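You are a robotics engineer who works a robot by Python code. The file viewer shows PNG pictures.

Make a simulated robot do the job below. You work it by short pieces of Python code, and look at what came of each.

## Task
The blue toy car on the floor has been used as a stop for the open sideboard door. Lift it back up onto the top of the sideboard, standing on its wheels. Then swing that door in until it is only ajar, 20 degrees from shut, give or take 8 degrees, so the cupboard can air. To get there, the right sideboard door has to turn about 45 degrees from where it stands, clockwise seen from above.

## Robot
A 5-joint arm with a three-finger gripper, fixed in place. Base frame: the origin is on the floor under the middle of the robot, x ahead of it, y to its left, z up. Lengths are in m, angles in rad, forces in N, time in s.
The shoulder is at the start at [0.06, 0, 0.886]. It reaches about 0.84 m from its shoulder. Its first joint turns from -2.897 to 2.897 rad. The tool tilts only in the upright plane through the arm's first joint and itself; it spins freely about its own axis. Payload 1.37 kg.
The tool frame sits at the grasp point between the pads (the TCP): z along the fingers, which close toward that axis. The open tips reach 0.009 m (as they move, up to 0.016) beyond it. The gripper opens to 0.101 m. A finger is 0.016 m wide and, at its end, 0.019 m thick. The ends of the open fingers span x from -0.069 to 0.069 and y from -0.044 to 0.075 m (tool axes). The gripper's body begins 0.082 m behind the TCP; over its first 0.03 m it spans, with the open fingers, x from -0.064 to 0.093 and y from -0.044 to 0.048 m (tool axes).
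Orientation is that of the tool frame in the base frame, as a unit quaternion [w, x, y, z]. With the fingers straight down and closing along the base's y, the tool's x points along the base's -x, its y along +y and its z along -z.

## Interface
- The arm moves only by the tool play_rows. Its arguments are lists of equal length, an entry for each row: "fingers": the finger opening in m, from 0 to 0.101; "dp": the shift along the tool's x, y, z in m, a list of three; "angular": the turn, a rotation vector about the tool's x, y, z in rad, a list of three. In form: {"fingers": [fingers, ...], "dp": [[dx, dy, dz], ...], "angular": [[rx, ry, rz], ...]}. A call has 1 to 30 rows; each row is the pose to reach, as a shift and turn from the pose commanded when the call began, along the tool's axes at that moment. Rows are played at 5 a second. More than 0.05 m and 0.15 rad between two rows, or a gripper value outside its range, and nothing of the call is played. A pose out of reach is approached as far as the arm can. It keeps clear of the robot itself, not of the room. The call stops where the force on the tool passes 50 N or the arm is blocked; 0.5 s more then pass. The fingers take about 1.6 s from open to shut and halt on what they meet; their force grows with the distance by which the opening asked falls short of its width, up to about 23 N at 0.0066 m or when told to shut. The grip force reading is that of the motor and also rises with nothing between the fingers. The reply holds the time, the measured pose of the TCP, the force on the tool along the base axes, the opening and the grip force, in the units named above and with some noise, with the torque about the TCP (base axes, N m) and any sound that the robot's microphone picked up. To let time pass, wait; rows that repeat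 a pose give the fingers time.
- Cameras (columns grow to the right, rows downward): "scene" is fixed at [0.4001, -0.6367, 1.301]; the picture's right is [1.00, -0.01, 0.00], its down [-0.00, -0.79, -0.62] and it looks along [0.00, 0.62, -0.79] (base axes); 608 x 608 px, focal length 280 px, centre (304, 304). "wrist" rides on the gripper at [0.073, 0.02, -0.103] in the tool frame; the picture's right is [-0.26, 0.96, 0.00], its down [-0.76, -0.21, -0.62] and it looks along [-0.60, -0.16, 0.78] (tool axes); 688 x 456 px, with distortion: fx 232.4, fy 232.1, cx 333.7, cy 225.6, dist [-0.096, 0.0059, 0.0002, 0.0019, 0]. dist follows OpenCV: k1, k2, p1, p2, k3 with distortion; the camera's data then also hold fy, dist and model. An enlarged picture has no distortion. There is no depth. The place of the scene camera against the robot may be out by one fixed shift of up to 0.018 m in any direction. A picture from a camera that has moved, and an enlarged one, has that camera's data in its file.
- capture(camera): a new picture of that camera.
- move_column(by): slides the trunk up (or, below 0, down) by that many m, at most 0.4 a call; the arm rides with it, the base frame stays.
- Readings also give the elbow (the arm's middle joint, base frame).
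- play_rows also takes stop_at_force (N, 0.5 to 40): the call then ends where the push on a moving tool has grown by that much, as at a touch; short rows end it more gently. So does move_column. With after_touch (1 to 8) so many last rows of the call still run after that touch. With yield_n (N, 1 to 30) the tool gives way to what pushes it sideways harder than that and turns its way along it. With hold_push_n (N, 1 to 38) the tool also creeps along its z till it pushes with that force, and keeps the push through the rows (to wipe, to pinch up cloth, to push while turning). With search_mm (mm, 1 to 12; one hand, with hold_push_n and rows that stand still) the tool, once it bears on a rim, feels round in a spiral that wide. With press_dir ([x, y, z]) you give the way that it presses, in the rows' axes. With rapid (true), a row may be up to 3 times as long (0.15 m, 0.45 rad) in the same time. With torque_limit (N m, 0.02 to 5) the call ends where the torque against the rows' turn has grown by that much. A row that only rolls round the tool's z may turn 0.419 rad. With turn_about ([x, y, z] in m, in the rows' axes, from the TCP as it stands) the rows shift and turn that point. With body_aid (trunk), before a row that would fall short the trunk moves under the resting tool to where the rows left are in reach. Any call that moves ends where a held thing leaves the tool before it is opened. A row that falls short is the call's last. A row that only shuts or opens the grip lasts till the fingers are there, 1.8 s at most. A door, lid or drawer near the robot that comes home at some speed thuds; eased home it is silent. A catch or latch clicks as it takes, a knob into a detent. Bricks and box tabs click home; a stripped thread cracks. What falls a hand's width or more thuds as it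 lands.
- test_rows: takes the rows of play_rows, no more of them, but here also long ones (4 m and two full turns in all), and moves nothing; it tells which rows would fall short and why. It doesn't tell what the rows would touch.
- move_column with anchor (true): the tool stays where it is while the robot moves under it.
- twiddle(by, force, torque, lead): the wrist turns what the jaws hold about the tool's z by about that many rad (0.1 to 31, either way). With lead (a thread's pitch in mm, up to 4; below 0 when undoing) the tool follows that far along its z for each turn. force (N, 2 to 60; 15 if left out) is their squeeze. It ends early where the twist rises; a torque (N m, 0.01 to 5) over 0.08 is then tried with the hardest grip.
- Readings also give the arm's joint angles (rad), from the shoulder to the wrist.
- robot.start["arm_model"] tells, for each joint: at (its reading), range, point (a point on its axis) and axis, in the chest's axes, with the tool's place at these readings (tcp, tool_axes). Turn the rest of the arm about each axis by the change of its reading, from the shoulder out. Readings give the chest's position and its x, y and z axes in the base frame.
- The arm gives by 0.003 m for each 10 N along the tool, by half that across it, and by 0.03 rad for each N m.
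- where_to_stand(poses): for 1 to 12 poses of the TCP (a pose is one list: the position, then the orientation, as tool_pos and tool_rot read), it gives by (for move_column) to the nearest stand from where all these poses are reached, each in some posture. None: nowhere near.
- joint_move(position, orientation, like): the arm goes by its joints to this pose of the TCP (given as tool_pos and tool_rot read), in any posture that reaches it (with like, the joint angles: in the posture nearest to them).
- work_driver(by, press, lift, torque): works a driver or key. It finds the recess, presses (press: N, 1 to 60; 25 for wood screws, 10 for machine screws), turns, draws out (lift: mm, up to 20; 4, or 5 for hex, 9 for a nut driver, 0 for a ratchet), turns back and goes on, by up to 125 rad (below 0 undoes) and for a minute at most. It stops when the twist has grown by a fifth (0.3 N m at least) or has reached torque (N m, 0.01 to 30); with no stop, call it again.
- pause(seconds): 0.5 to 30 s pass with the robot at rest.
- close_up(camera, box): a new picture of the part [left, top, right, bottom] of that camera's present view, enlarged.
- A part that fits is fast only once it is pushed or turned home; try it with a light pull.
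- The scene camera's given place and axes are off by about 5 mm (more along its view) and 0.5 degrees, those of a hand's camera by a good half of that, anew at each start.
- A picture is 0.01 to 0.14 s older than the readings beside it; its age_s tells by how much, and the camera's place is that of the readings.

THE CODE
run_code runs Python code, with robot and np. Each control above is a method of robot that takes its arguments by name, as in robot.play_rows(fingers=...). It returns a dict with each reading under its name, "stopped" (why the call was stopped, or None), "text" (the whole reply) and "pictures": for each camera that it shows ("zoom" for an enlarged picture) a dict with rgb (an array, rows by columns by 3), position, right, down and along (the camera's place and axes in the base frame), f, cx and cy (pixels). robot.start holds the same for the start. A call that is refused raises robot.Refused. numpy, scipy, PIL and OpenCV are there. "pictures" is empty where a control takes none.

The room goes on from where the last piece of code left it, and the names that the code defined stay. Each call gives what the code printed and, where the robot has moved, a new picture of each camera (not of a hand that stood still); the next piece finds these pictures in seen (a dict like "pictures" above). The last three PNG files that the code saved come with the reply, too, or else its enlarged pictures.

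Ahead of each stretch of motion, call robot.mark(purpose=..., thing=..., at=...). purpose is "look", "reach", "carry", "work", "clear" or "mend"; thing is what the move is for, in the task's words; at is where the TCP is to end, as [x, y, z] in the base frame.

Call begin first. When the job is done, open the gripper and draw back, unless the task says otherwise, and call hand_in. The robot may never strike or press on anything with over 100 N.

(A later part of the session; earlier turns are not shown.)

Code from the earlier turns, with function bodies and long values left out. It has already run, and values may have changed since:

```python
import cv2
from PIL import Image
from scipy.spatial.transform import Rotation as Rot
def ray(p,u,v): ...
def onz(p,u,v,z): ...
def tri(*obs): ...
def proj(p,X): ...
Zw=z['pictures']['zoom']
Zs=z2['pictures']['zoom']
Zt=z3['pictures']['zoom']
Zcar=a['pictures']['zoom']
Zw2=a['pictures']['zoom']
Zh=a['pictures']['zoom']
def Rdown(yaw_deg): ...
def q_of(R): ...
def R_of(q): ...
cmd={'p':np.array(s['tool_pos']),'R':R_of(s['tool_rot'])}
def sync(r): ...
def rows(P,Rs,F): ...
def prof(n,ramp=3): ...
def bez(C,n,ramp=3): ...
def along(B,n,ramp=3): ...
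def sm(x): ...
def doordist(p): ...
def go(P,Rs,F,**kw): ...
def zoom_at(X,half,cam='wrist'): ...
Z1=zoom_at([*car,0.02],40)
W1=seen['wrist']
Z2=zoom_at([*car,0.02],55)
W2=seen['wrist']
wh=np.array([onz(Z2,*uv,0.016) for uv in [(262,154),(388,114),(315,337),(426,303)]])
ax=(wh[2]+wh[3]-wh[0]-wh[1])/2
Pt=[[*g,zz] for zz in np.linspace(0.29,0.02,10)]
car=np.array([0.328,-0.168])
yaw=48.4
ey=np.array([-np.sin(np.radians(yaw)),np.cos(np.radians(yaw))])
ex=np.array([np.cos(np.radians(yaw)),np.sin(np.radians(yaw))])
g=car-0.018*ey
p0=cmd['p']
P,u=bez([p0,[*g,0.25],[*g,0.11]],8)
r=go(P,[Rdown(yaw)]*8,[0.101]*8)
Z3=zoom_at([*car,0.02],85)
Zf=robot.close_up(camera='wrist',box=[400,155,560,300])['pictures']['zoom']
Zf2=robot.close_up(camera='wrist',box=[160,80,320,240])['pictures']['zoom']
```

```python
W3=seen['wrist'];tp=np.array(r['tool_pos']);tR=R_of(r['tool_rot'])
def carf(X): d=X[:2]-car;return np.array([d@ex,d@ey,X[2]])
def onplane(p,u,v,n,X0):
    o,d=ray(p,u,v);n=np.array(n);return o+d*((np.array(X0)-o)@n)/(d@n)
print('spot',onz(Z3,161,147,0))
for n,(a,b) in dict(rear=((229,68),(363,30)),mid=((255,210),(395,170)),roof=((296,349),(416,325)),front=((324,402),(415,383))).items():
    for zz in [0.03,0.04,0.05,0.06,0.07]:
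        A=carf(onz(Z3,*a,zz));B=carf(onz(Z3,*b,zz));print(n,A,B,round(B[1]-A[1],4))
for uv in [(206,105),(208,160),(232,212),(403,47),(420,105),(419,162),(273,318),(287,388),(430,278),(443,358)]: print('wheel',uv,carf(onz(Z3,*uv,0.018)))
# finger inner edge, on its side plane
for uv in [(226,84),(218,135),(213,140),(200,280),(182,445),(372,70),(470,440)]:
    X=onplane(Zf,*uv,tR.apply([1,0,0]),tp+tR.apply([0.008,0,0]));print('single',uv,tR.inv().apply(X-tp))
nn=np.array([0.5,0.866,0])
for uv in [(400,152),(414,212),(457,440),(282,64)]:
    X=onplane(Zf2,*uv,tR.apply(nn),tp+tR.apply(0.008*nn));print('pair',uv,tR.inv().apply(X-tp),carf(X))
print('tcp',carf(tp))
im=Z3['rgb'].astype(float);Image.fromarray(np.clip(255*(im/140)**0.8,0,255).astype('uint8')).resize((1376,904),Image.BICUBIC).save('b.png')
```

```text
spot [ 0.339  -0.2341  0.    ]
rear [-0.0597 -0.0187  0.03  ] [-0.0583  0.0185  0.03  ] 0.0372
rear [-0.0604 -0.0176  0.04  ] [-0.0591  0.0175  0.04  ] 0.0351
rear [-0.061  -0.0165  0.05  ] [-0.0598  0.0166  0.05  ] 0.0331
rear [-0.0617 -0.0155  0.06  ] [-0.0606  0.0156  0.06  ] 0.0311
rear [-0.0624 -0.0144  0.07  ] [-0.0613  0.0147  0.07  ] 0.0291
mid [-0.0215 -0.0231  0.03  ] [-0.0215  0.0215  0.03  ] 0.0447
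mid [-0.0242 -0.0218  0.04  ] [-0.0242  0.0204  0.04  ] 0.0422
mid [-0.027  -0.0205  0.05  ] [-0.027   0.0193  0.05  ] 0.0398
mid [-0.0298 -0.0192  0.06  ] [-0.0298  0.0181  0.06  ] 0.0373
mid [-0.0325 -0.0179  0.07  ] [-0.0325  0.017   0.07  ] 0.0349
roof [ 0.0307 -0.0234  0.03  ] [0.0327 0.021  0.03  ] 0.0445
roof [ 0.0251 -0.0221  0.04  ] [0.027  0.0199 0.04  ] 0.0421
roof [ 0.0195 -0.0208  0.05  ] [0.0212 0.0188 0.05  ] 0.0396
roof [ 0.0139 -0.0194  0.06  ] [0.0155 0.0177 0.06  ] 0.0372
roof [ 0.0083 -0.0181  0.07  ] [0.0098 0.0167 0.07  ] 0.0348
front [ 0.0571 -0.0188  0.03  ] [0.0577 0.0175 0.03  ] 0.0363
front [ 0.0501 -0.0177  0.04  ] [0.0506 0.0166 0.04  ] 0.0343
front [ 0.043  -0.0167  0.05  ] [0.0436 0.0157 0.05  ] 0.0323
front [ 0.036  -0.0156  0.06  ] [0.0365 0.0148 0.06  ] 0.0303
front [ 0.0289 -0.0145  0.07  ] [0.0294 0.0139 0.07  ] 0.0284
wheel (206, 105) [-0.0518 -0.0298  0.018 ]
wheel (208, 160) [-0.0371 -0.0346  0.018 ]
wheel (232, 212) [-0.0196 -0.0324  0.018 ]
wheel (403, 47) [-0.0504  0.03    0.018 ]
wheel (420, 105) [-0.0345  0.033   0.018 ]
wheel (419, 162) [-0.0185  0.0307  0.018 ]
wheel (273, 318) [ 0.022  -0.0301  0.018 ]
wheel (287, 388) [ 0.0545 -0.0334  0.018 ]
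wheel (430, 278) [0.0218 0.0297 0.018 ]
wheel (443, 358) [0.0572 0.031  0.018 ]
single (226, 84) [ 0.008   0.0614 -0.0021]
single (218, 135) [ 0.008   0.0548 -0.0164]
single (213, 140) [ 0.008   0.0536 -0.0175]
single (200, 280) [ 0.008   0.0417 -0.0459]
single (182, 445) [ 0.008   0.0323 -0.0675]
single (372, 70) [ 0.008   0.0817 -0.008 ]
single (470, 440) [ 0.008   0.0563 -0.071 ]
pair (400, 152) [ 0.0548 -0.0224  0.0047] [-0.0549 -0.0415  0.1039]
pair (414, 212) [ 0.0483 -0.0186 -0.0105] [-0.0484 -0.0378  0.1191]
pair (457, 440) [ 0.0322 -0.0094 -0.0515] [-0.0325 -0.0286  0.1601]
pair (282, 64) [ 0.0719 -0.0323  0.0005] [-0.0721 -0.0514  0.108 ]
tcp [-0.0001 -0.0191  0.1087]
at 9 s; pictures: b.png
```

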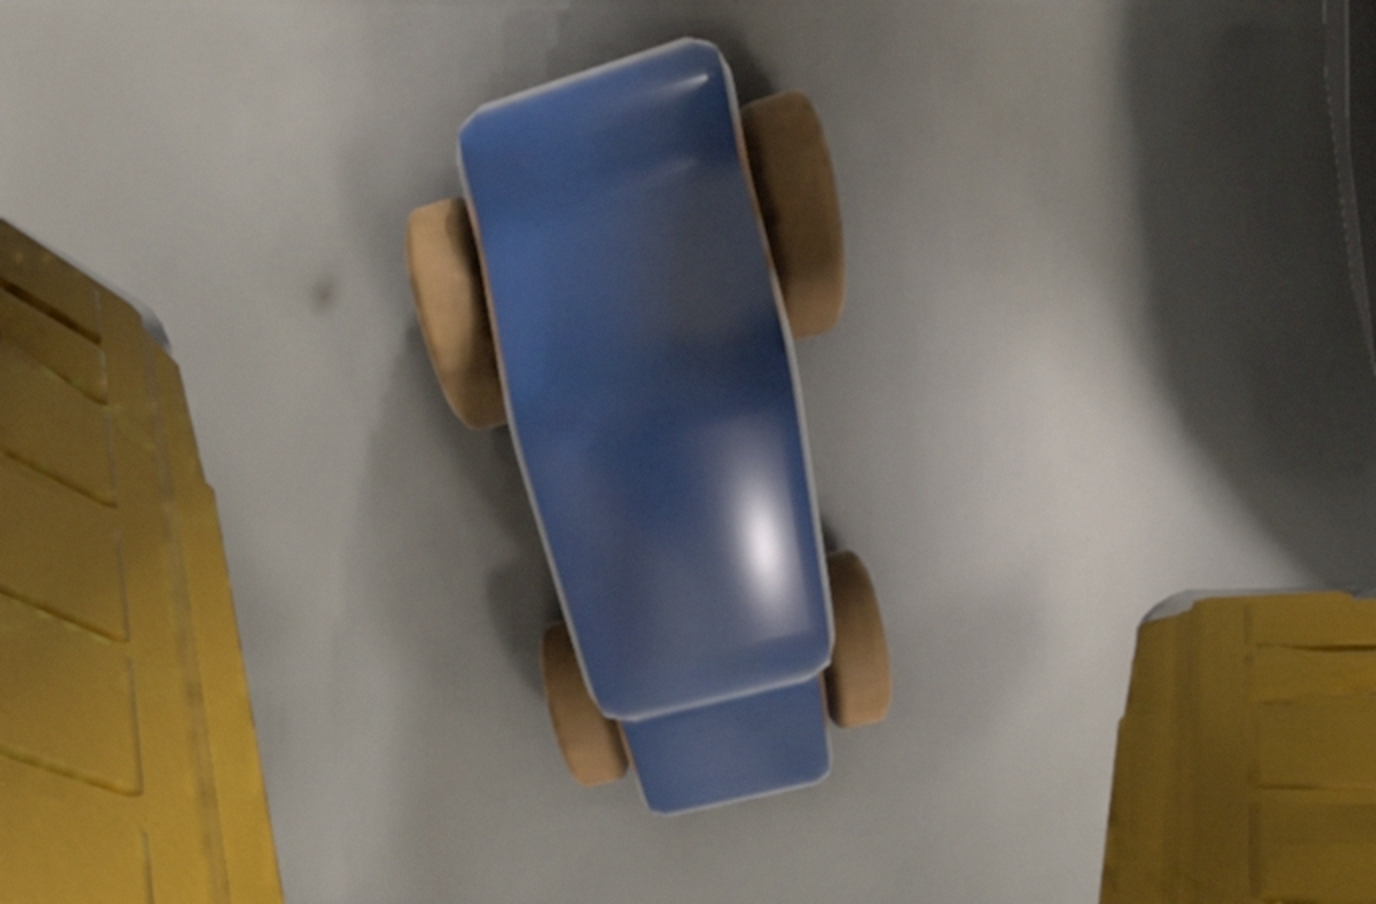

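```python
def rect(p,z0,sc=6000,xr=(-0.075,0.075),yr=(-0.045,0.045)):
    xs=np.arange(xr[0],xr[1],1/sc);ys=np.arange(yr[0],yr[1],1/sc)
    Xg,Yg=np.meshgrid(xs,ys,indexing='ij')
    Pw=np.dstack([car[0]+Xg*ex[0]+Yg*ey[0],car[1]+Xg*ex[1]+Yg*ey[1],np.full(Xg.shape,z0)])-p['position']
    dd=Pw@p['along'];mu=p['cx']+p['f']*(Pw@p['right'])/dd;mv=p['cy']+p['f']*(Pw@p['down'])/dd
    return cv2.remap(p['rgb'],mu.astype('f4'),mv.astype('f4'),cv2.INTER_CUBIC),xs,ys
ims=[]
for p in [Zcar,Z1,Z2,Z3]:
    im,xs,ys=rect(p,0.035);ims.append(np.clip(255*(im/130.)**0.8,0,255).astype('uint8'))
    if p is Z3 or p is Z2:
        c=carf(p['position']);print('cam',c)
        f=cv2.GaussianBlur(im.astype(float),(0,0),1.5);m=(f[...,2]-f[...,0])>6
        for i in range(100,820,30):
            j=np.where(m[i])[0]
            if len(j)>10:
                wa=ys[j[-1]]-ys[j[0]];w=0.0342
                zz=c[2]-(c[2]-0.035)*w/wa;print(round(xs[i],3),round(wa,4),round((ys[j[-1]]+ys[j[0]])/2,4),'x',round(c[0]+(xs[i]-c[0])*w/wa,4),'z',round(zz,4))
Image.fromarray(np.hstack(ims)).save('r.png')
print(carf(tri((Z3,324,402),(Z2,346,386),(Z1,342,383))[0]),carf(tri((Z3,414,386),(Z2,422,368),(Z1,411,364))[0]))
```

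```text
cam [-0.0692  0.0191  0.4247]
-0.058 0.0362 -0.0001 x -0.0589 z 0.0562
-0.053 0.0365 -0.0001 x -0.0543 z 0.0596
-0.048 0.036 -0.0005 x -0.0494 z 0.0545
-0.043 0.0362 -0.0009 x -0.0447 z 0.0562
-0.038 0.0368 -0.0011 x -0.0405 z 0.0629
-0.033 0.0372 -0.0014 x -0.0362 z 0.0661
-0.028 0.0387 -0.0015 x -0.0331 z 0.08
-0.023 0.039 -0.0015 x -0.029 z 0.083
-0.018 0.0393 -0.0015 x -0.025 z 0.0859
-0.013 0.0392 -0.0016 x -0.0204 z 0.0844
-0.008 0.039 -0.0015 x -0.0158 z 0.083
-0.003 0.0392 -0.0016 x -0.0117 z 0.0844
0.002 0.039 -0.0015 x -0.0071 z 0.083
0.007 0.0393 -0.0015 x -0.0032 z 0.0859
0.012 0.0393 -0.0015 x 0.0011 z 0.0859
0.017 0.039 -0.0015 x 0.0061 z 0.083
0.022 0.0375 -0.0014 x 0.0137 z 0.0693
0.027 0.0358 -0.0007 x 0.0223 z 0.0528
0.032 0.036 -0.0002 x 0.0266 z 0.0545
0.037 0.0358 -0.0001 x 0.0318 z 0.0528
0.042 0.0357 0.0 x 0.0371 z 0.051
0.047 0.0357 0.0 x 0.0419 z 0.051
0.052 0.036 0.0 x 0.0456 z 0.0545
0.057 0.0347 0.0 x 0.055 z 0.0402
cam [-0.072   0.0009  0.2131]
-0.058 0.0357 -0.0008 x -0.0589 z 0.0423
-0.053 0.036 -0.0007 x -0.0543 z 0.0439
-0.048 0.036 -0.0008 x -0.0495 z 0.0439
-0.043 0.0367 -0.001 x -0.0453 z 0.047
-0.038 0.038 -0.001 x -0.0417 z 0.0528
-0.033 0.0392 -0.0011 x -0.0382 z 0.0576
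-0.028 0.04 -0.0013 x -0.0347 z 0.0608
-0.023 0.0417 -0.0012 x -0.0321 z 0.0669
-0.018 0.0425 -0.0011 x -0.0288 z 0.0698
-0.013 0.0427 -0.001 x -0.025 z 0.0703
-0.008 0.0428 -0.0009 x -0.0212 z 0.0709
-0.003 0.0428 -0.0009 x -0.0172 z 0.0709
0.002 0.0428 -0.0009 x -0.0132 z 0.0709
0.007 0.0427 -0.001 x -0.0089 z 0.0703
0.012 0.0428 -0.0009 x -0.0052 z 0.0709
0.017 0.0427 -0.001 x -0.0009 z 0.0703
0.022 0.0427 -0.001 x 0.0031 z 0.0703
0.027 0.0422 -0.0011 x 0.008 z 0.0686
0.032 0.0393 -0.001 x 0.0181 z 0.0582
0.037 0.0357 -0.0008 x 0.0322 z 0.0423
0.042 0.0352 -0.0007 x 0.0385 z 0.0399
0.047 0.0357 -0.0008 x 0.0418 z 0.0423
0.052 0.0353 -0.0008 x 0.0477 z 0.0407
0.057 0.0278 -0.0009 x 0.0861 z -0.0057
[ 0.0617 -0.0193  0.0233] [0.0619 0.017  0.0259]
at 9 s; pictures: none, as the robot has not moved
```

```python
SH=np.array([0.0605,0.0])
def Rt(p,yaw,tilt):
    az=np.arctan2(p[1]-SH[1],p[0]-SH[0])
    return Rot.from_rotvec(np.radians(tilt)*np.array([np.sin(az),-np.cos(az),0]))*Rdown(yaw)
g=car-0.0205*ey+0.0008*ex
G=np.array([*g,0.029]);print(G,Rt(G,yaw,9).apply([0,0,1]))
P,u=bez([cmd['p'],G],7)
Rs=[Rt(p,yaw,9*sm(uu/0.9)) for p,uu in zip(P,u)]
print(robot.test_rows(**rows(P,Rs,[0.101]*7))['text'])
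for Q in [(0.607,-0.289),(0.60,-0.28),(0.59,-0.28),(0.585,-0.27)]:
    print(Q,robot.where_to_stand(poses=[[*Q,0.84]+q_of(Rt(Q,53,9)),[*Q,0.89]+q_of(Rt(Q,53,9))])['text'])
```

```text
[ 0.3439 -0.181   0.029 ] [ 0.1318 -0.0842 -0.9877]
every row is in reach
(0.607, -0.289) by: None
(0.6, -0.28) by: None
(0.59, -0.28) by: 0.4
(0.585, -0.27) by: 0.4
at 9 s; pictures: scene, wrist
```

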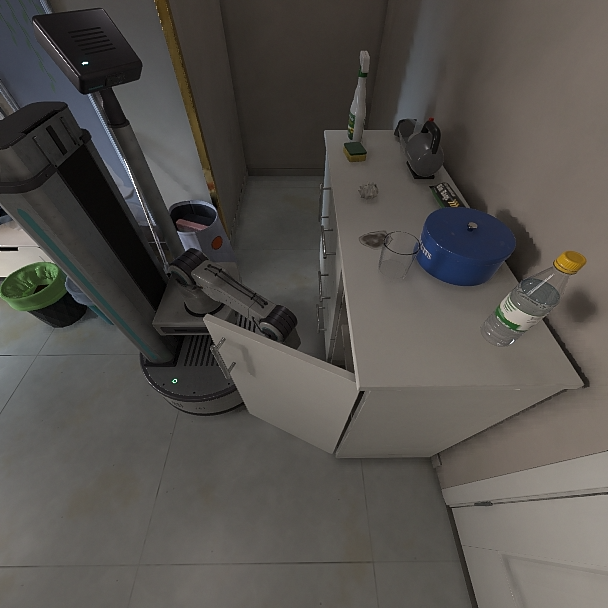

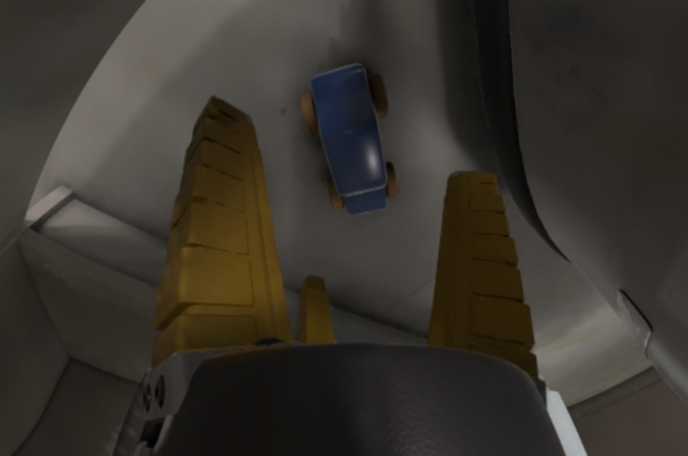

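```python
g=car-0.0200*ey+0.0015*ex;G=np.array([*g,0.029])
P,u=bez([cmd['p'],G],7)
Rs=[Rt(p,yaw,9*sm(uu/0.9)) for p,uu in zip(P,u)]
robot.mark(purpose='reach',thing='blue toy car',at=G.tolist())
r=go(P,Rs,[0.101]*7)
Z4=zoom_at([*car,0.02],150)
```

```text
clock: 10.5
tool_pos: [0.3436, -0.178, 0.0292]
tool_rot: [0.043, -0.409, 0.909, -0.064]
wrist_force: [0.1, 0.1, 0.2]
moment: [0.01, 0.01, -0.01]
finger_gap: 0.0981
finger_force: 0.0
joint angles: [0.562, 1.866, 0.0, 1.459, 0.0, -0.335, -1.408]
elbow: [0.3238, -0.1692, 0.5267]
joints allow a turn about the tool's z of: [0.349, -1.571]
trunk travel left (down, up): [-0.055, 0.535]
chest position: [0.0003, -0.0011, 0.6568]
chest axes: [[1.0, 0.0, 0.0001], [0.0, 1.0, 0.0], [-0.0001, 0.0, 1.0]]
at 11 s; pictures: scene, wrist, 043_zoom.png
```

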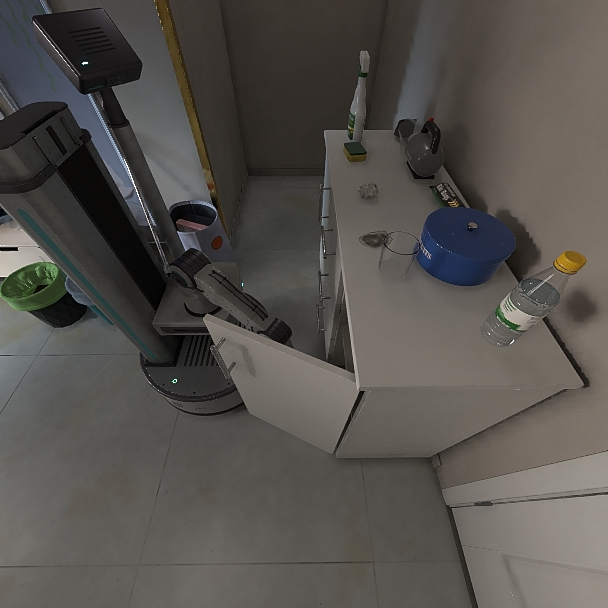

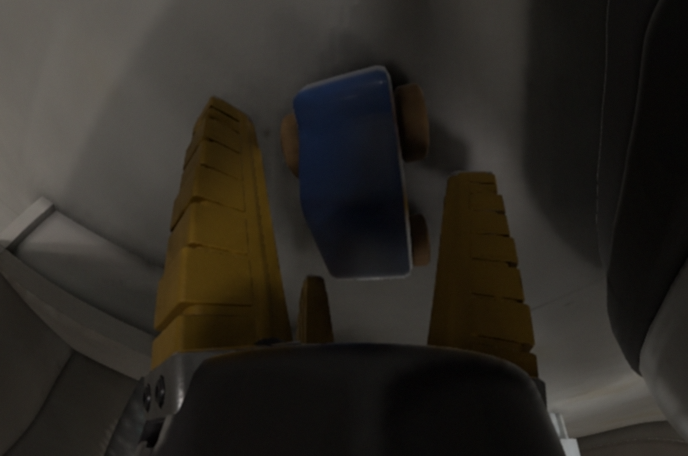

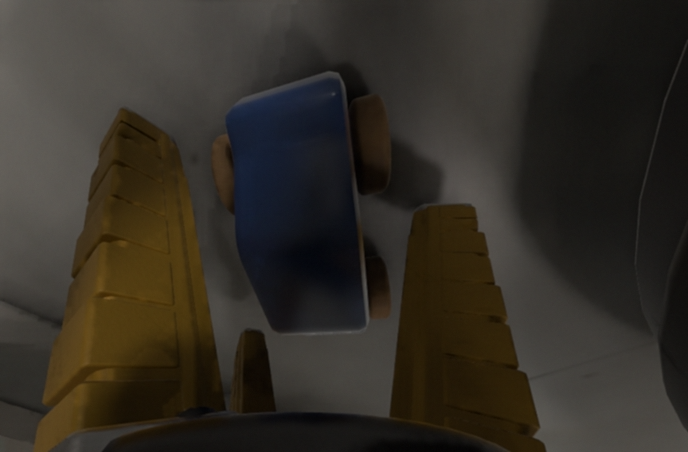

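```python
r=go([cmd['p']],[cmd['R']],[0.0])
rg=r
Z5=zoom_at([*car,0.02],150)
im=Z5['rgb'].astype(float);Image.fromarray(np.clip(255*(im/110)**0.8,0,255).astype('uint8')).resize((1376,904),Image.BICUBIC).save('b5.png')
```

```text
clock: 12.1
tool_pos: [0.3441, -0.1794, 0.0283]
tool_rot: [0.042, -0.41, 0.909, -0.063]
wrist_force: [-1.3, -1.7, 1.9]
mean force: [-0.17, -0.58, 1.04]
moment: [0.14, 0.05, 0.05]
finger_gap: 0.0673
finger_force: 23.1
joint angles: [0.562, 1.862, 0.0, 1.457, 0.0, -0.328, -1.408]
elbow: [0.3238, -0.1692, 0.5267]
joints allow a turn about the tool's z of: [0.349, -1.571]
trunk travel left (down, up): [-0.055, 0.535]
chest position: [0.0002, -0.0011, 0.6568]
chest axes: [[1.0, -0.0001, 0.0002], [0.0001, 1.0, -0.0001], [-0.0002, 0.0001, 1.0]]
at 12 s; pictures: scene, wrist, b5.png
```

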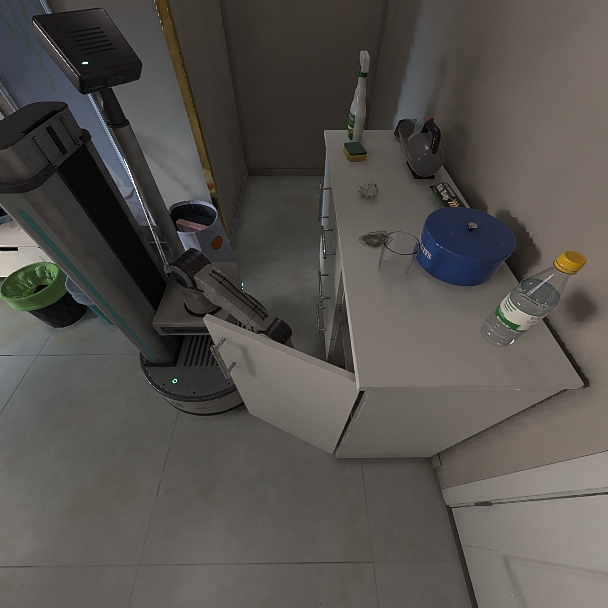

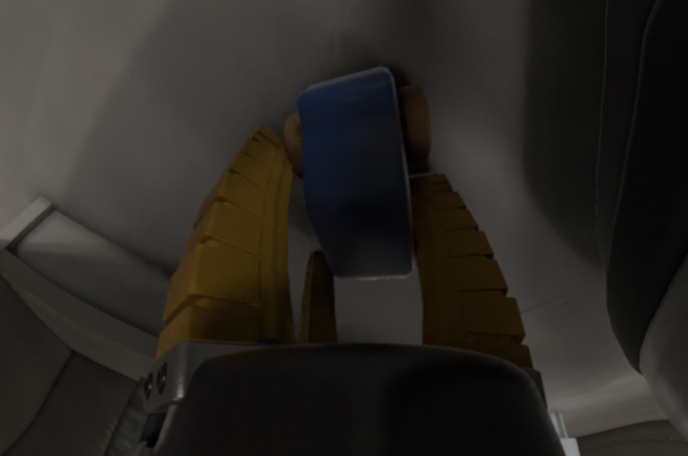

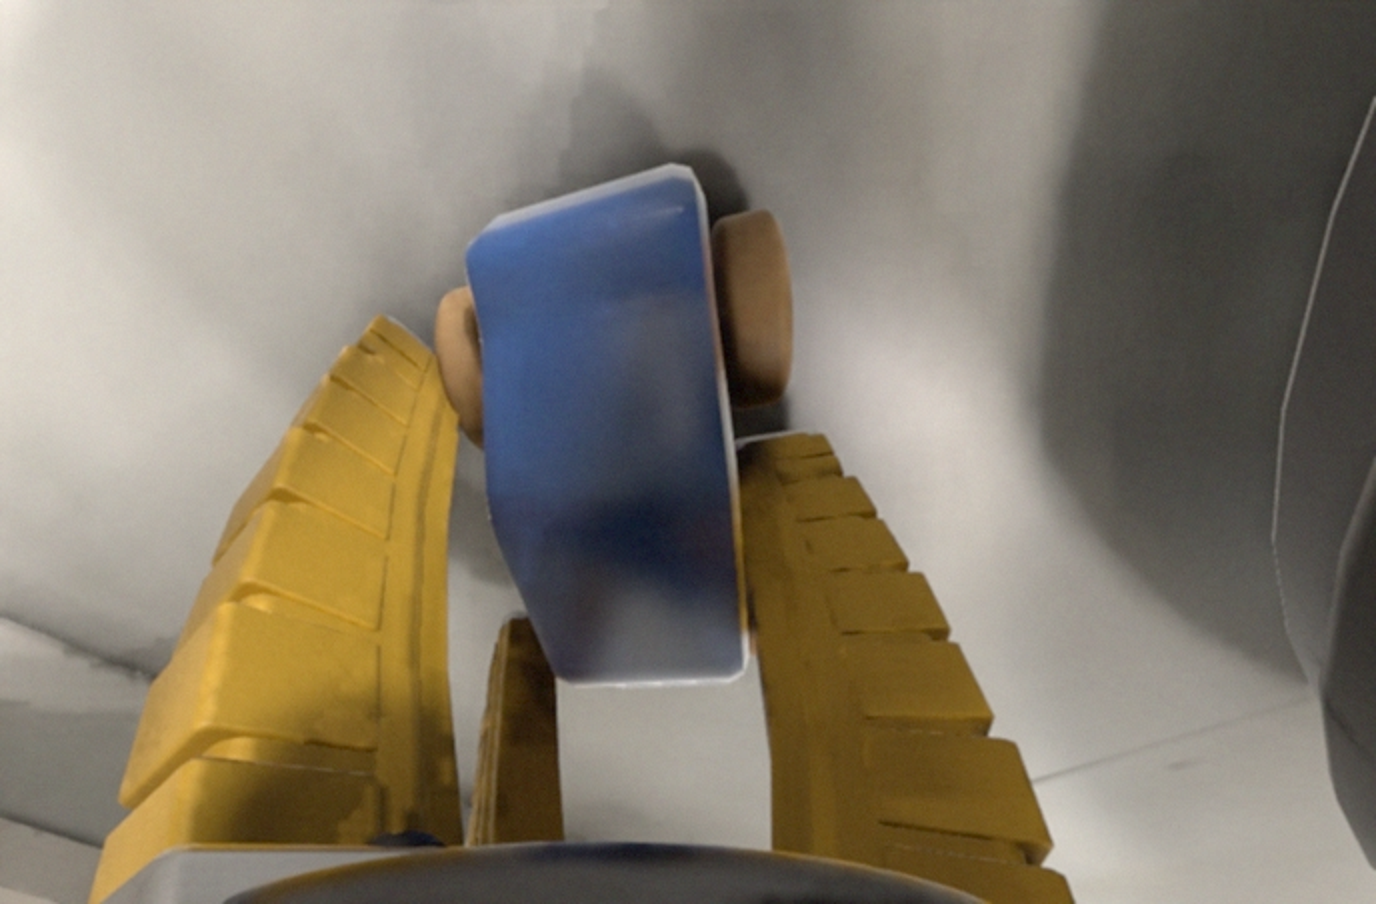

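```python
robot.mark(purpose='carry',thing='blue toy car',at=[0.60,-0.28,0.845])
Rg=cmd['R']
P,u=bez([cmd['p'],cmd['p']+[0.002,-0.0013,0.055]],4,ramp=2)
r=go(P,[Rg]*4,[0.0]*4)
```

```text
clock: 13.3
tool_pos: [0.3456, -0.1795, 0.0841]
tool_rot: [0.043, -0.408, 0.91, -0.063]
wrist_force: [-0.5, 0.3, -2.3]
moment: [-0.02, -0.04, 0.05]
finger_gap: 0.0669
finger_force: 22.8
joint angles: [0.562, 1.696, 0.0, 1.686, 0.0, -0.393, -1.407]
elbow: [0.3415, -0.1768, 0.5819]
joints allow a turn about the tool's z of: [0.349, -1.571]
trunk travel left (down, up): [-0.055, 0.535]
chest position: [0.0003, -0.0011, 0.6568]
chest axes: [[1.0, 0.0, 0.0], [0.0, 1.0, 0.0], [0.0, 0.0, 1.0]]
at 13 s; pictures: scene, wrist
```

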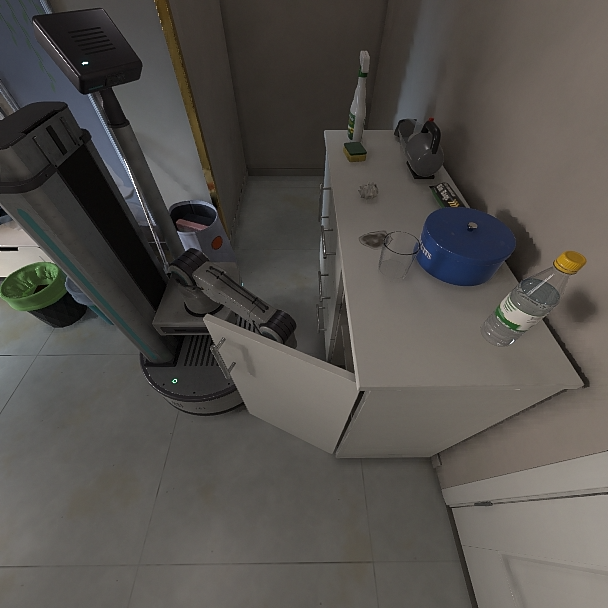

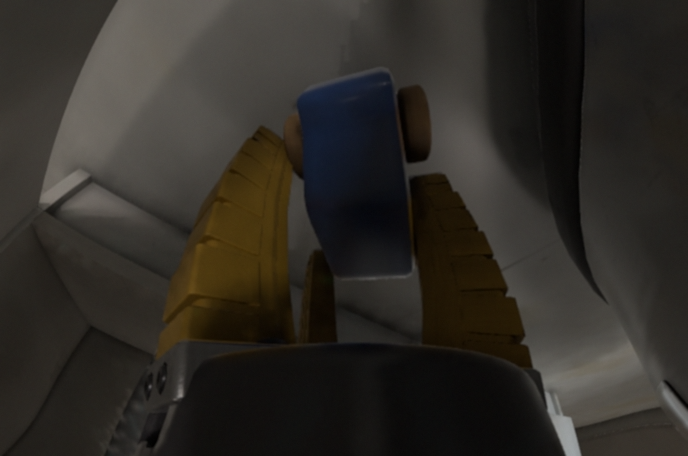

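```python
T=np.array([0.365,-0.180,0.51])
P,u=bez([cmd['p'],T],14)
Rs=[Rt(p,yaw+1.8*uu,9) for p,uu in zip(P,u)]
t=robot.test_rows(**rows(P,Rs,[0.0]*14))['text'];print(t)
if t.startswith('every'):
    r=go(P,Rs,[0.0]*14)
    if r['stopped'] is None and r['finger_gap']>0.06:
        r=robot.move_column(by=0.40);print(r['text']);cmd['p']=cmd['p']+[0,0,0.40]
        Zs6=zoom_at(cmd['p'],60,'scene')
```

```text
every row is in reach
clock: 16.7
tool_pos: [0.3663, -0.1801, 0.5095]
tool_rot: [0.044, -0.425, 0.902, -0.064]
wrist_force: [0.7, 0.1, -1.4]
moment: [-0.03, -0.02, 0.01]
finger_gap: 0.0669
finger_force: 22.8
joint angles: [0.531, 0.394, 0.0, 2.246, 0.0, 0.346, -1.412]
elbow: [0.2015, -0.0823, 0.9572]
joints allow a turn about the tool's z of: [4.363, -1.571]
trunk travel left (down, up): [-0.055, 0.535]
chest position: [0.0001, -0.001, 0.6568]
chest axes: [[1.0, 0.0, 0.0003], [0.0, 1.0, -0.0002], [-0.0003, 0.0002, 1.0]]
clock: 22.0
tool_pos: [0.3649, -0.1786, 0.9093]
tool_rot: [0.043, -0.425, 0.902, -0.063]
wrist_force: [-0.3, -0.4, -0.1]
moment: [-0.01, -0.04, 0.02]
finger_gap: 0.0669
finger_force: 22.5
joint angles: [0.529, 0.391, 0.0, 2.246, 0.0, 0.349, -1.41]
elbow: [0.1986, -0.083, 1.3529]
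trunk travel left (down, up): [-0.455, 0.135]
chest position: [0.0002, -0.0004, 1.0557]
chest axes: [[1.0, 0.0, 0.0003], [0.0, 1.0, -0.0002], [-0.0003, 0.0002, 1.0]]
at 22 s; pictures: scene, wrist, 055_zoom.png
```

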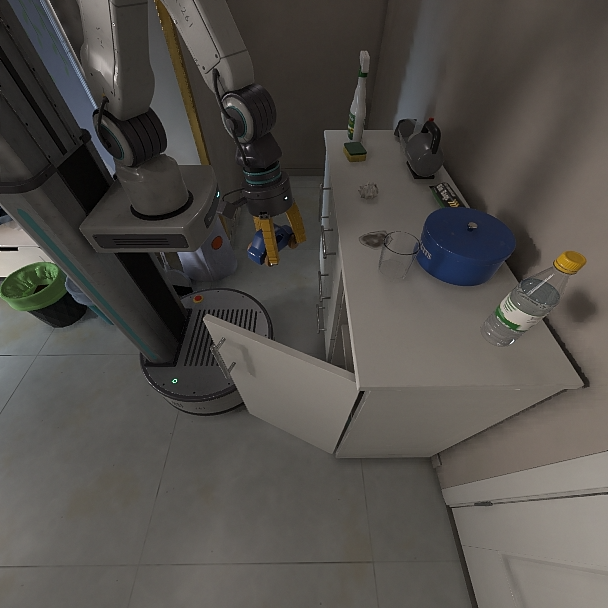

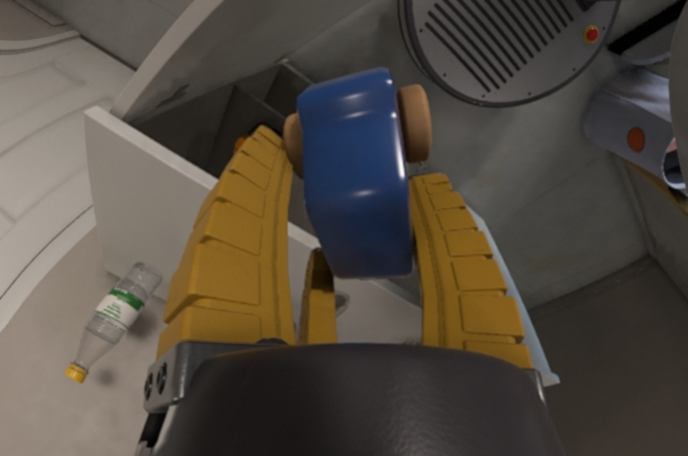

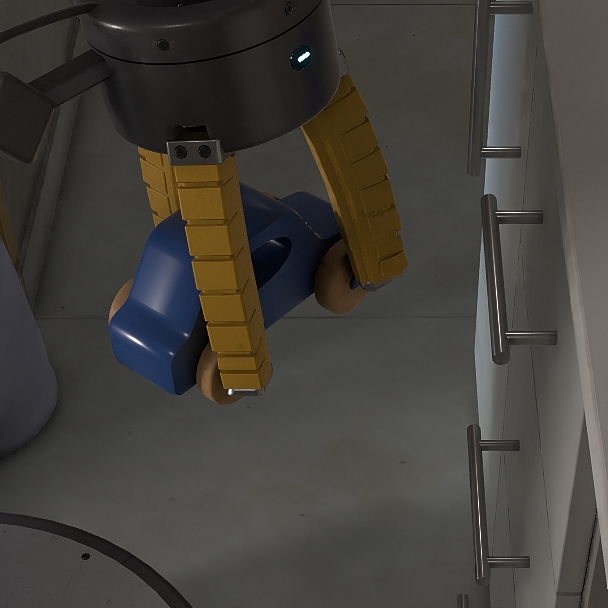

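```python
W6=seen['wrist']
Z6=robot.close_up(camera='wrist',box=[60,60,240,200])['pictures']['zoom']
Zc=robot.close_up(camera='scene',box=[330,350,400,420])['pictures']['zoom']
print(tri((W6,84,113),(Zt,133,546)))
for zz in [0.805,0.81,0.815,0.82,0.825]:
    print(zz,onz(W6,84,113,zz),onz(W6,210,192,zz),onz(W6,400,298,zz),'|',onz(Zw2,125,384,zz),onz(Zw2,557,300,zz))
for Q in [(0.615,-0.29),(0.607,-0.289),(0.60,-0.28)]:
    P,u=bez([cmd['p'],[0.50,-0.25,0.92],[*Q,0.93],[*Q,0.845]],12)
    Rs=[Rt(p,yaw+1.8+3*uu,9) for p,uu in zip(P,u)]
    print(Q,robot.test_rows(**rows(P,Rs,[0.0]*12))['text'])
for zz in [0.89,0.91,0.93]: print('glass rim',onz(Zt,181,268,zz),onz(Zt,251,275,zz),onz(Zt,220,294,zz),onz(Zt,212,250,zz))
print('glass base',onz(Zt,172,318,.815),onz(Zt,226,325,.815),onz(Zt,202,345,.815))
```

```text
(array([ 0.5029, -0.4407,  0.8069]), [0.0038, 0.0038])
0.805 [ 0.5095 -0.4426  0.805 ] [ 0.5137 -0.2749  0.805 ] [0.5122 0.0314 0.805 ] | [ 0.5096 -0.4196  0.805 ] [ 0.5086 -0.1402  0.805 ]
0.81 [ 0.5041 -0.437   0.81  ] [ 0.5081 -0.2734  0.81  ] [0.5067 0.0253 0.81  ] | [ 0.5046 -0.4164  0.81  ] [ 0.5036 -0.142   0.81  ]
0.815 [ 0.4986 -0.4313  0.815 ] [ 0.5026 -0.2719  0.815 ] [0.5012 0.0192 0.815 ] | [ 0.4996 -0.4133  0.815 ] [ 0.4986 -0.1438  0.815 ]
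0.82 [ 0.4932 -0.4256  0.82  ] [ 0.4971 -0.2704  0.82  ] [0.4956 0.0131 0.82  ] | [ 0.4946 -0.4102  0.82  ] [ 0.4936 -0.1456  0.82  ]
0.825 [ 0.4877 -0.42    0.825 ] [ 0.4915 -0.269   0.825 ] [0.4901 0.0069 0.825 ] | [ 0.4896 -0.4071  0.825 ] [ 0.4886 -0.1474  0.825 ]
(0.615, -0.29) every row is in reach
(0.607, -0.289) every row is in reach
(0.6, -0.28) every row is in reach
glass rim [ 0.583  -0.1344  0.89  ] [ 0.6632 -0.1476  0.89  ] [ 0.6192 -0.1804  0.89  ] [ 0.6274 -0.1004  0.89  ]
glass rim [ 0.5741 -0.1589  0.91  ] [ 0.6504 -0.1714  0.91  ] [ 0.6085 -0.2026  0.91  ] [ 0.6164 -0.1265  0.91  ]
glass rim [ 0.5652 -0.1833  0.93  ] [ 0.6376 -0.1952  0.93  ] [ 0.5979 -0.2248  0.93  ] [ 0.6053 -0.1526  0.93  ]
glass base [ 0.5866 -0.1425  0.815 ] [ 0.6536 -0.1556  0.815 ] [ 0.6158 -0.1901  0.815 ]
at 22 s; pictures: scene, wrist, 057_zoom.png, 058_zoom.png
```

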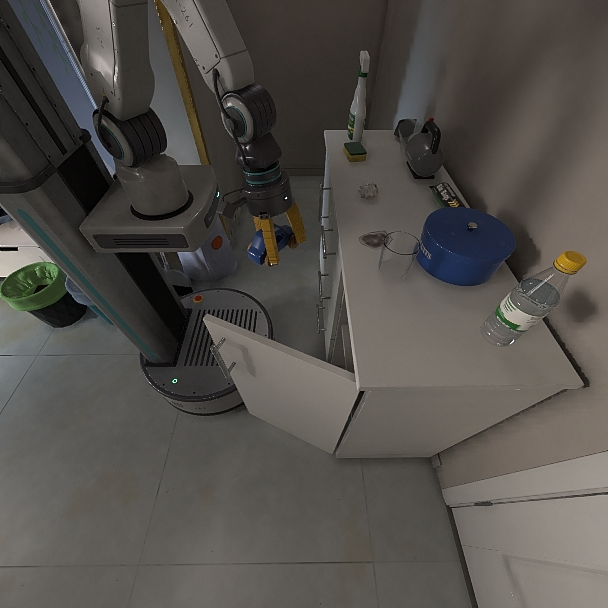

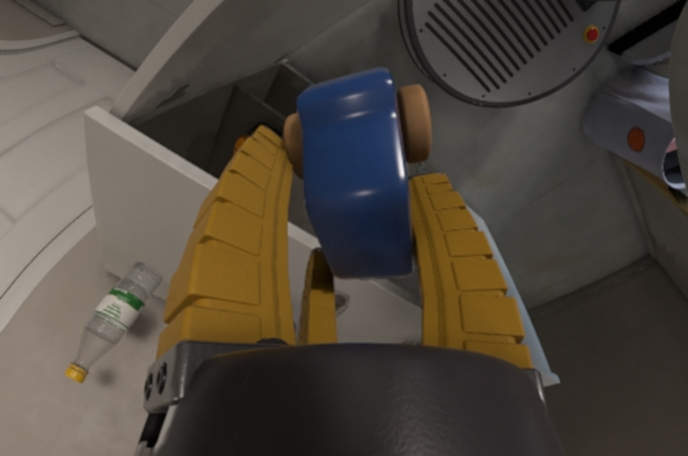

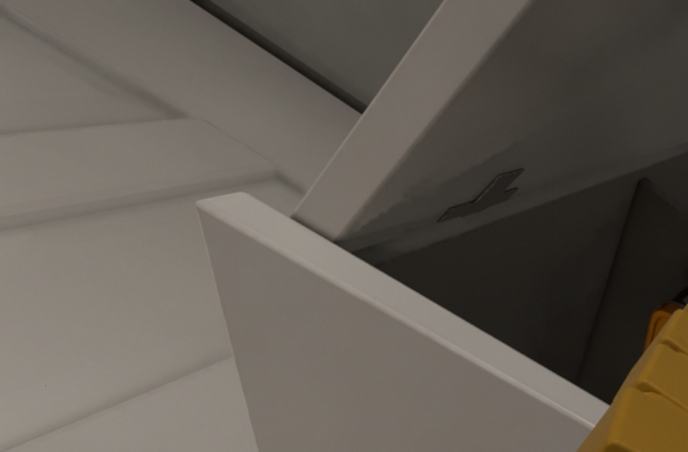

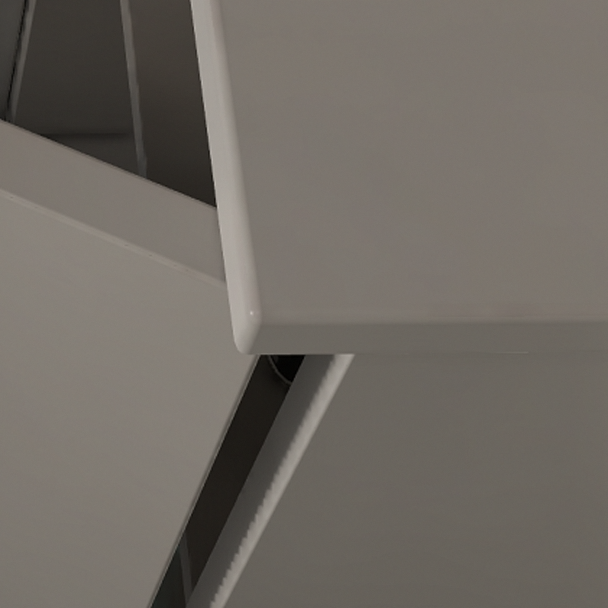

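```python
print(tri((Z6,197,203),(Zc,254,320)))
Q=(0.607,-0.295)
P,u=bez([cmd['p'],[0.49,-0.27,0.915],[*Q,0.925],[*Q,0.90],[*Q,0.862]],11)
Rs=[Rt(p,yaw+1.8+2.2*uu,9) for p,uu in zip(P,u)]
print(P)
t=robot.test_rows(**rows(list(P)+[[*Q,0.83]],Rs+[Rs[-1]],[0.0]*12))['text'];print(t)
robot.mark(purpose='carry',thing='blue toy car',at=[*Q,0.842])
if t.startswith('every'):
    r=go(P,Rs,[0.0]*11)
    Zs7=zoom_at(cmd['p'],60,'scene')
```

```text
(array([ 0.5037, -0.4408,  0.8069]), [0.002, 0.002])
[[ 0.3718 -0.1848  0.9103]
 [ 0.3886 -0.1962  0.911 ]
 [ 0.4159 -0.2133  0.9122]
 [ 0.4471 -0.2309  0.9135]
 [ 0.479  -0.2471  0.9146]
 [ 0.5116 -0.2618  0.9149]
 [ 0.5449 -0.2752  0.9135]
 [ 0.5782 -0.2868  0.9079]
 [ 0.603  -0.294   0.8901]
 [ 0.6069 -0.295   0.8704]
 [ 0.607  -0.295   0.862 ]]
every row is in reach
clock: 24.8
tool_pos: [0.6084, -0.2936, 0.8612]
tool_rot: [0.047, -0.441, 0.894, -0.064]
wrist_force: [0.4, -0.4, -0.9]
moment: [-0.01, -0.08, 0.0]
finger_gap: 0.0669
finger_force: 22.6
joint angles: [0.49, 1.185, 0.0, 0.737, 0.0, 1.063, -1.407]
elbow: [0.3467, -0.1548, 1.1504]
joints allow a turn about the tool's z of: [4.363, -1.571]
trunk travel left (down, up): [-0.455, 0.135]
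chest position: [0.0007, -0.0001, 1.0558]
chest axes: [[1.0, 0.0, -0.0004], [0.0, 1.0, 0.0001], [0.0004, -0.0001, 1.0]]
at 25 s; pictures: scene, wrist, 066_zoom.png
```

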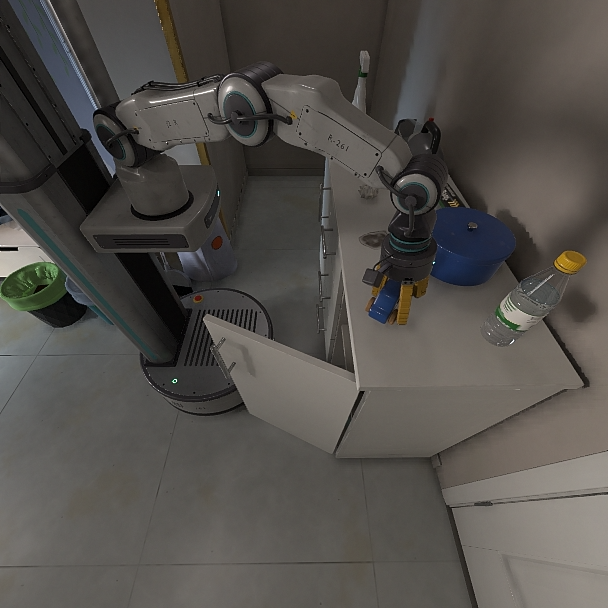

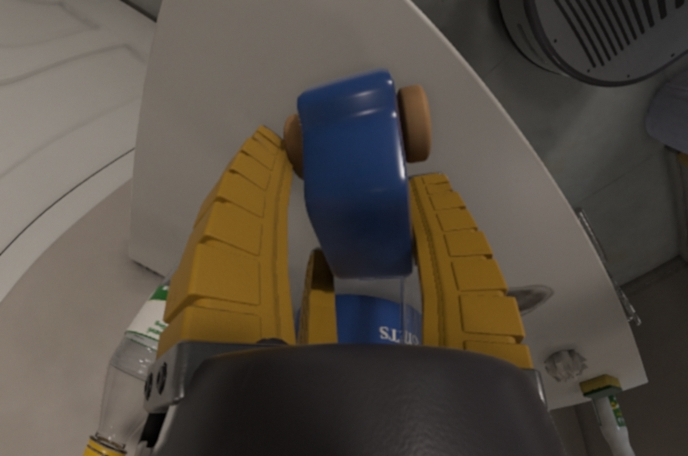

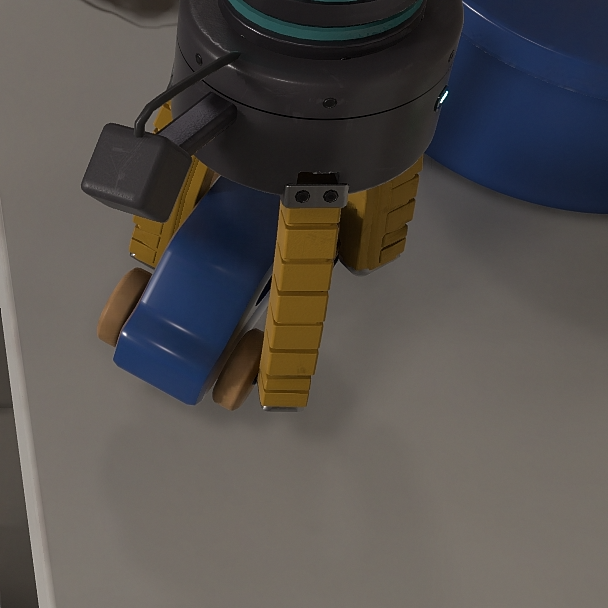

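```python
W7=seen['wrist']
zs=[0.857,0.852,0.848,0.845]+list(np.arange(0.8425,0.826,-0.002))
P=[np.array([*Q,zz]) for zz in zs]
r=go(P,[cmd['R']]*len(P),[0.0]*len(P),stop_at_force=3.0);print(r['stopped'])
Zs8=zoom_at(cmd['p'],60,'scene')
```

```text
clock: 28.0
tool_pos: [0.6087, -0.294, 0.8292]
tool_rot: [0.044, -0.441, 0.894, -0.064]
wrist_force: [0.5, -0.4, -1.1]
moment: [-0.01, -0.02, -0.01]
finger_gap: 0.0669
finger_force: 23.0
joint angles: [0.492, 1.234, 0.0, 0.745, 0.0, 1.005, -1.407]
elbow: [0.3529, -0.155, 1.1346]
joints allow a turn about the tool's z of: [4.363, -1.571]
trunk travel left (down, up): [-0.455, 0.135]
chest position: [0.0007, -0.0002, 1.0557]
chest axes: [[1.0, 0.0, -0.0005], [0.0, 1.0, 0.0002], [0.0005, -0.0002, 1.0]]
stopped in row 13: the force on the tool changed by as much as was asked; the commanded pose now lies on the row's line, as far along as the tool got
stopped in row 13: the force on the tool changed by as much as was asked; the commanded pose now lies on the row's line, as far along as the tool got
at 28 s; pictures: scene, wrist, 070_zoom.png
```

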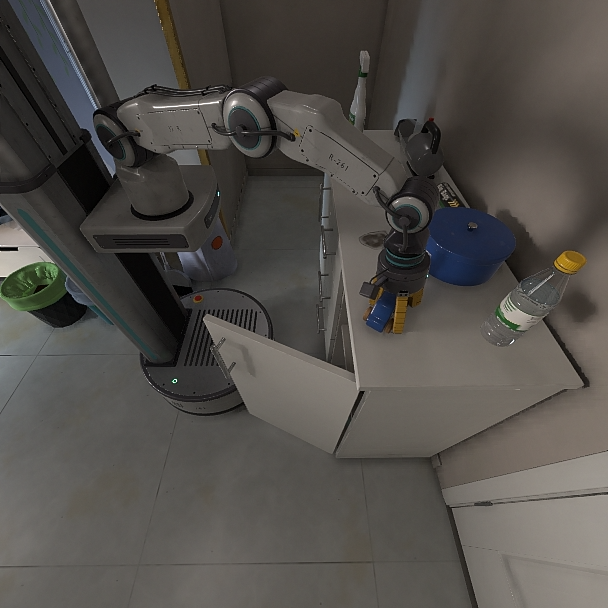

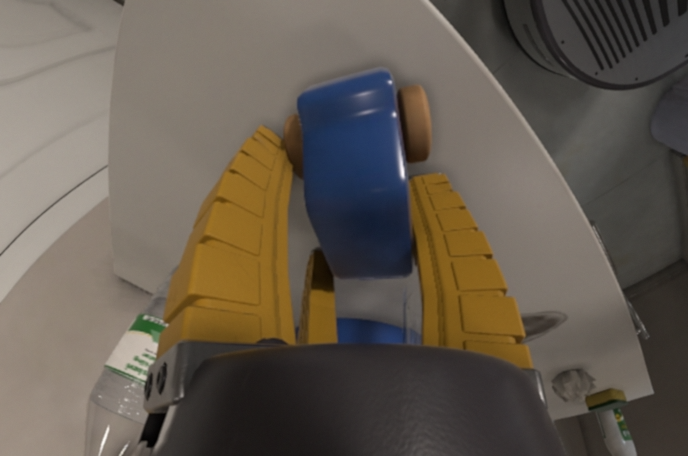

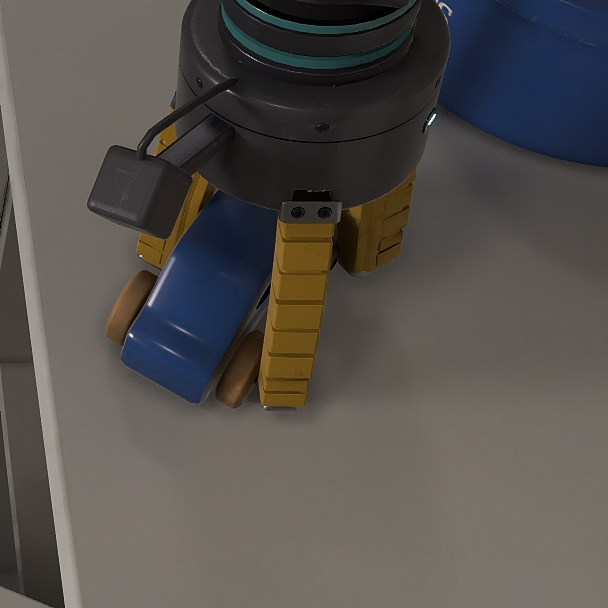

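```python
W8=seen['wrist']
for zz in [0.795,0.80,0.805,0.81]:
    print(zz,onz(W8,430,1,zz),onz(W8,510,100,zz),onz(W8,572,215,zz),'|',onz(Z6,197,203,zz),onz(Z6,590,425,zz),'| side',onz(W8,113,80,zz),onz(W8,108,180,zz))
```

```text
0.795 [ 0.5108 -0.3234  0.795 ] [ 0.5116 -0.2628  0.795 ] [ 0.5184 -0.1628  0.795 ] | [ 0.5189 -0.4541  0.795 ] [ 0.5191 -0.279   0.795 ] | side [ 0.6414 -0.453   0.795 ] [ 0.7396 -0.4548  0.795 ]
0.8 [ 0.5117 -0.3238  0.8   ] [ 0.5125 -0.2654  0.8   ] [ 0.519  -0.1693  0.8   ] | [ 0.5135 -0.4485  0.8   ] [ 0.5136 -0.2774  0.8   ] | side [ 0.6374 -0.4484  0.8   ] [ 0.7318 -0.4502  0.8   ]
0.805 [ 0.5126 -0.3242  0.805 ] [ 0.5134 -0.2681  0.805 ] [ 0.5196 -0.1757  0.805 ] | [ 0.5081 -0.4428  0.805 ] [ 0.5082 -0.2759  0.805 ] | side [ 0.6333 -0.4439  0.805 ] [ 0.724  -0.4455  0.805 ]
0.81 [ 0.5135 -0.3246  0.81  ] [ 0.5142 -0.2708  0.81  ] [ 0.5202 -0.1822  0.81  ] | [ 0.5027 -0.4372  0.81  ] [ 0.5028 -0.2744  0.81  ] | side [ 0.6292 -0.4393  0.81  ] [ 0.7162 -0.4409  0.81  ]
at 28 s; pictures: none, as the robot has not moved
```

```python
robot.mark(purpose='clear',thing='blue toy car',at=[0.597,-0.288,0.91])
r=go([cmd['p']],[cmd['R']],[0.096])
Zs9=zoom_at(cmd['p'],60,'scene')
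zt=0.78
print('door',onz(Zw,90,13,zt),onz(Zw2,121,362,zt),'inner',onz(Zw,149,26,zt),onz(Zw2,145,358,zt))
for zz in [0.775,0.78,0.785]:
    print(zz,'Z6 outer',onz(Z6,443,0,zz),onz(Z6,293,214,zz),'inner',onz(Z6,531,0,zz),onz(Z6,338,238,zz))
print('scene',onz(Zs,164,197,zt),onz(Zs,508,341,zt),onz(Zc,254,320,0.8))
n=np.array([0.423,0.906,0]);X0=onz(Zh,79,117,zt)
for uv in [(207,237),(271,384)]: print('handle foot',onplane(Zh,*uv,n,X0))
print('handle top',onplane(Zh,137,287,n,X0-0.032*n))
```

```text
clock: 29.0
tool_pos: [0.6092, -0.294, 0.8287]
tool_rot: [0.044, -0.441, 0.894, -0.064]
wrist_force: [0.0, 0.2, -0.7]
mean force: [-0.41, 0.08, -0.12]
moment: [-0.03, -0.02, 0.0]
finger_gap: 0.0937
finger_force: 0.5
joint angles: [0.49, 1.237, 0.0, 0.738, 0.0, 1.009, -1.407]
elbow: [0.3524, -0.1552, 1.1327]
joints allow a turn about the tool's z of: [4.363, -1.571]
trunk travel left (down, up): [-0.455, 0.135]
chest position: [0.0006, -0.0001, 1.0558]
chest axes: [[1.0, 0.0, -0.0004], [0.0, 1.0, 0.0001], [0.0004, -0.0001, 1.0]]
door [ 0.1845 -0.2755  0.78  ] [ 0.5124 -0.4287  0.78  ] inner [ 0.1913 -0.2606  0.78  ] [ 0.5131 -0.4107  0.78  ]
0.775 Z6 outer [ 0.387  -0.3744  0.775 ] [ 0.5147 -0.4342  0.775 ] inner [ 0.3679 -0.3467  0.775 ] [ 0.5133 -0.4153  0.775 ]
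0.78 Z6 outer [ 0.3849 -0.371   0.78  ] [ 0.5098 -0.4295  0.78  ] inner [ 0.3663 -0.3439  0.78  ] [ 0.5085 -0.4109  0.78  ]
0.785 Z6 outer [ 0.3828 -0.3676  0.785 ] [ 0.505  -0.4247  0.785 ] inner [ 0.3646 -0.341   0.785 ] [ 0.5037 -0.4066  0.785 ]
scene [ 0.1715 -0.2663  0.78  ] [ 0.5019 -0.4206  0.78  ] [ 0.5034 -0.4393  0.8   ]
handle foot [ 0.2108 -0.2888  0.7226]
handle foot [ 0.2109 -0.2888  0.594 ]
handle top [ 0.1898 -0.3143  0.7285]
at 29 s; pictures: scene, wrist, 074_zoom.png
```

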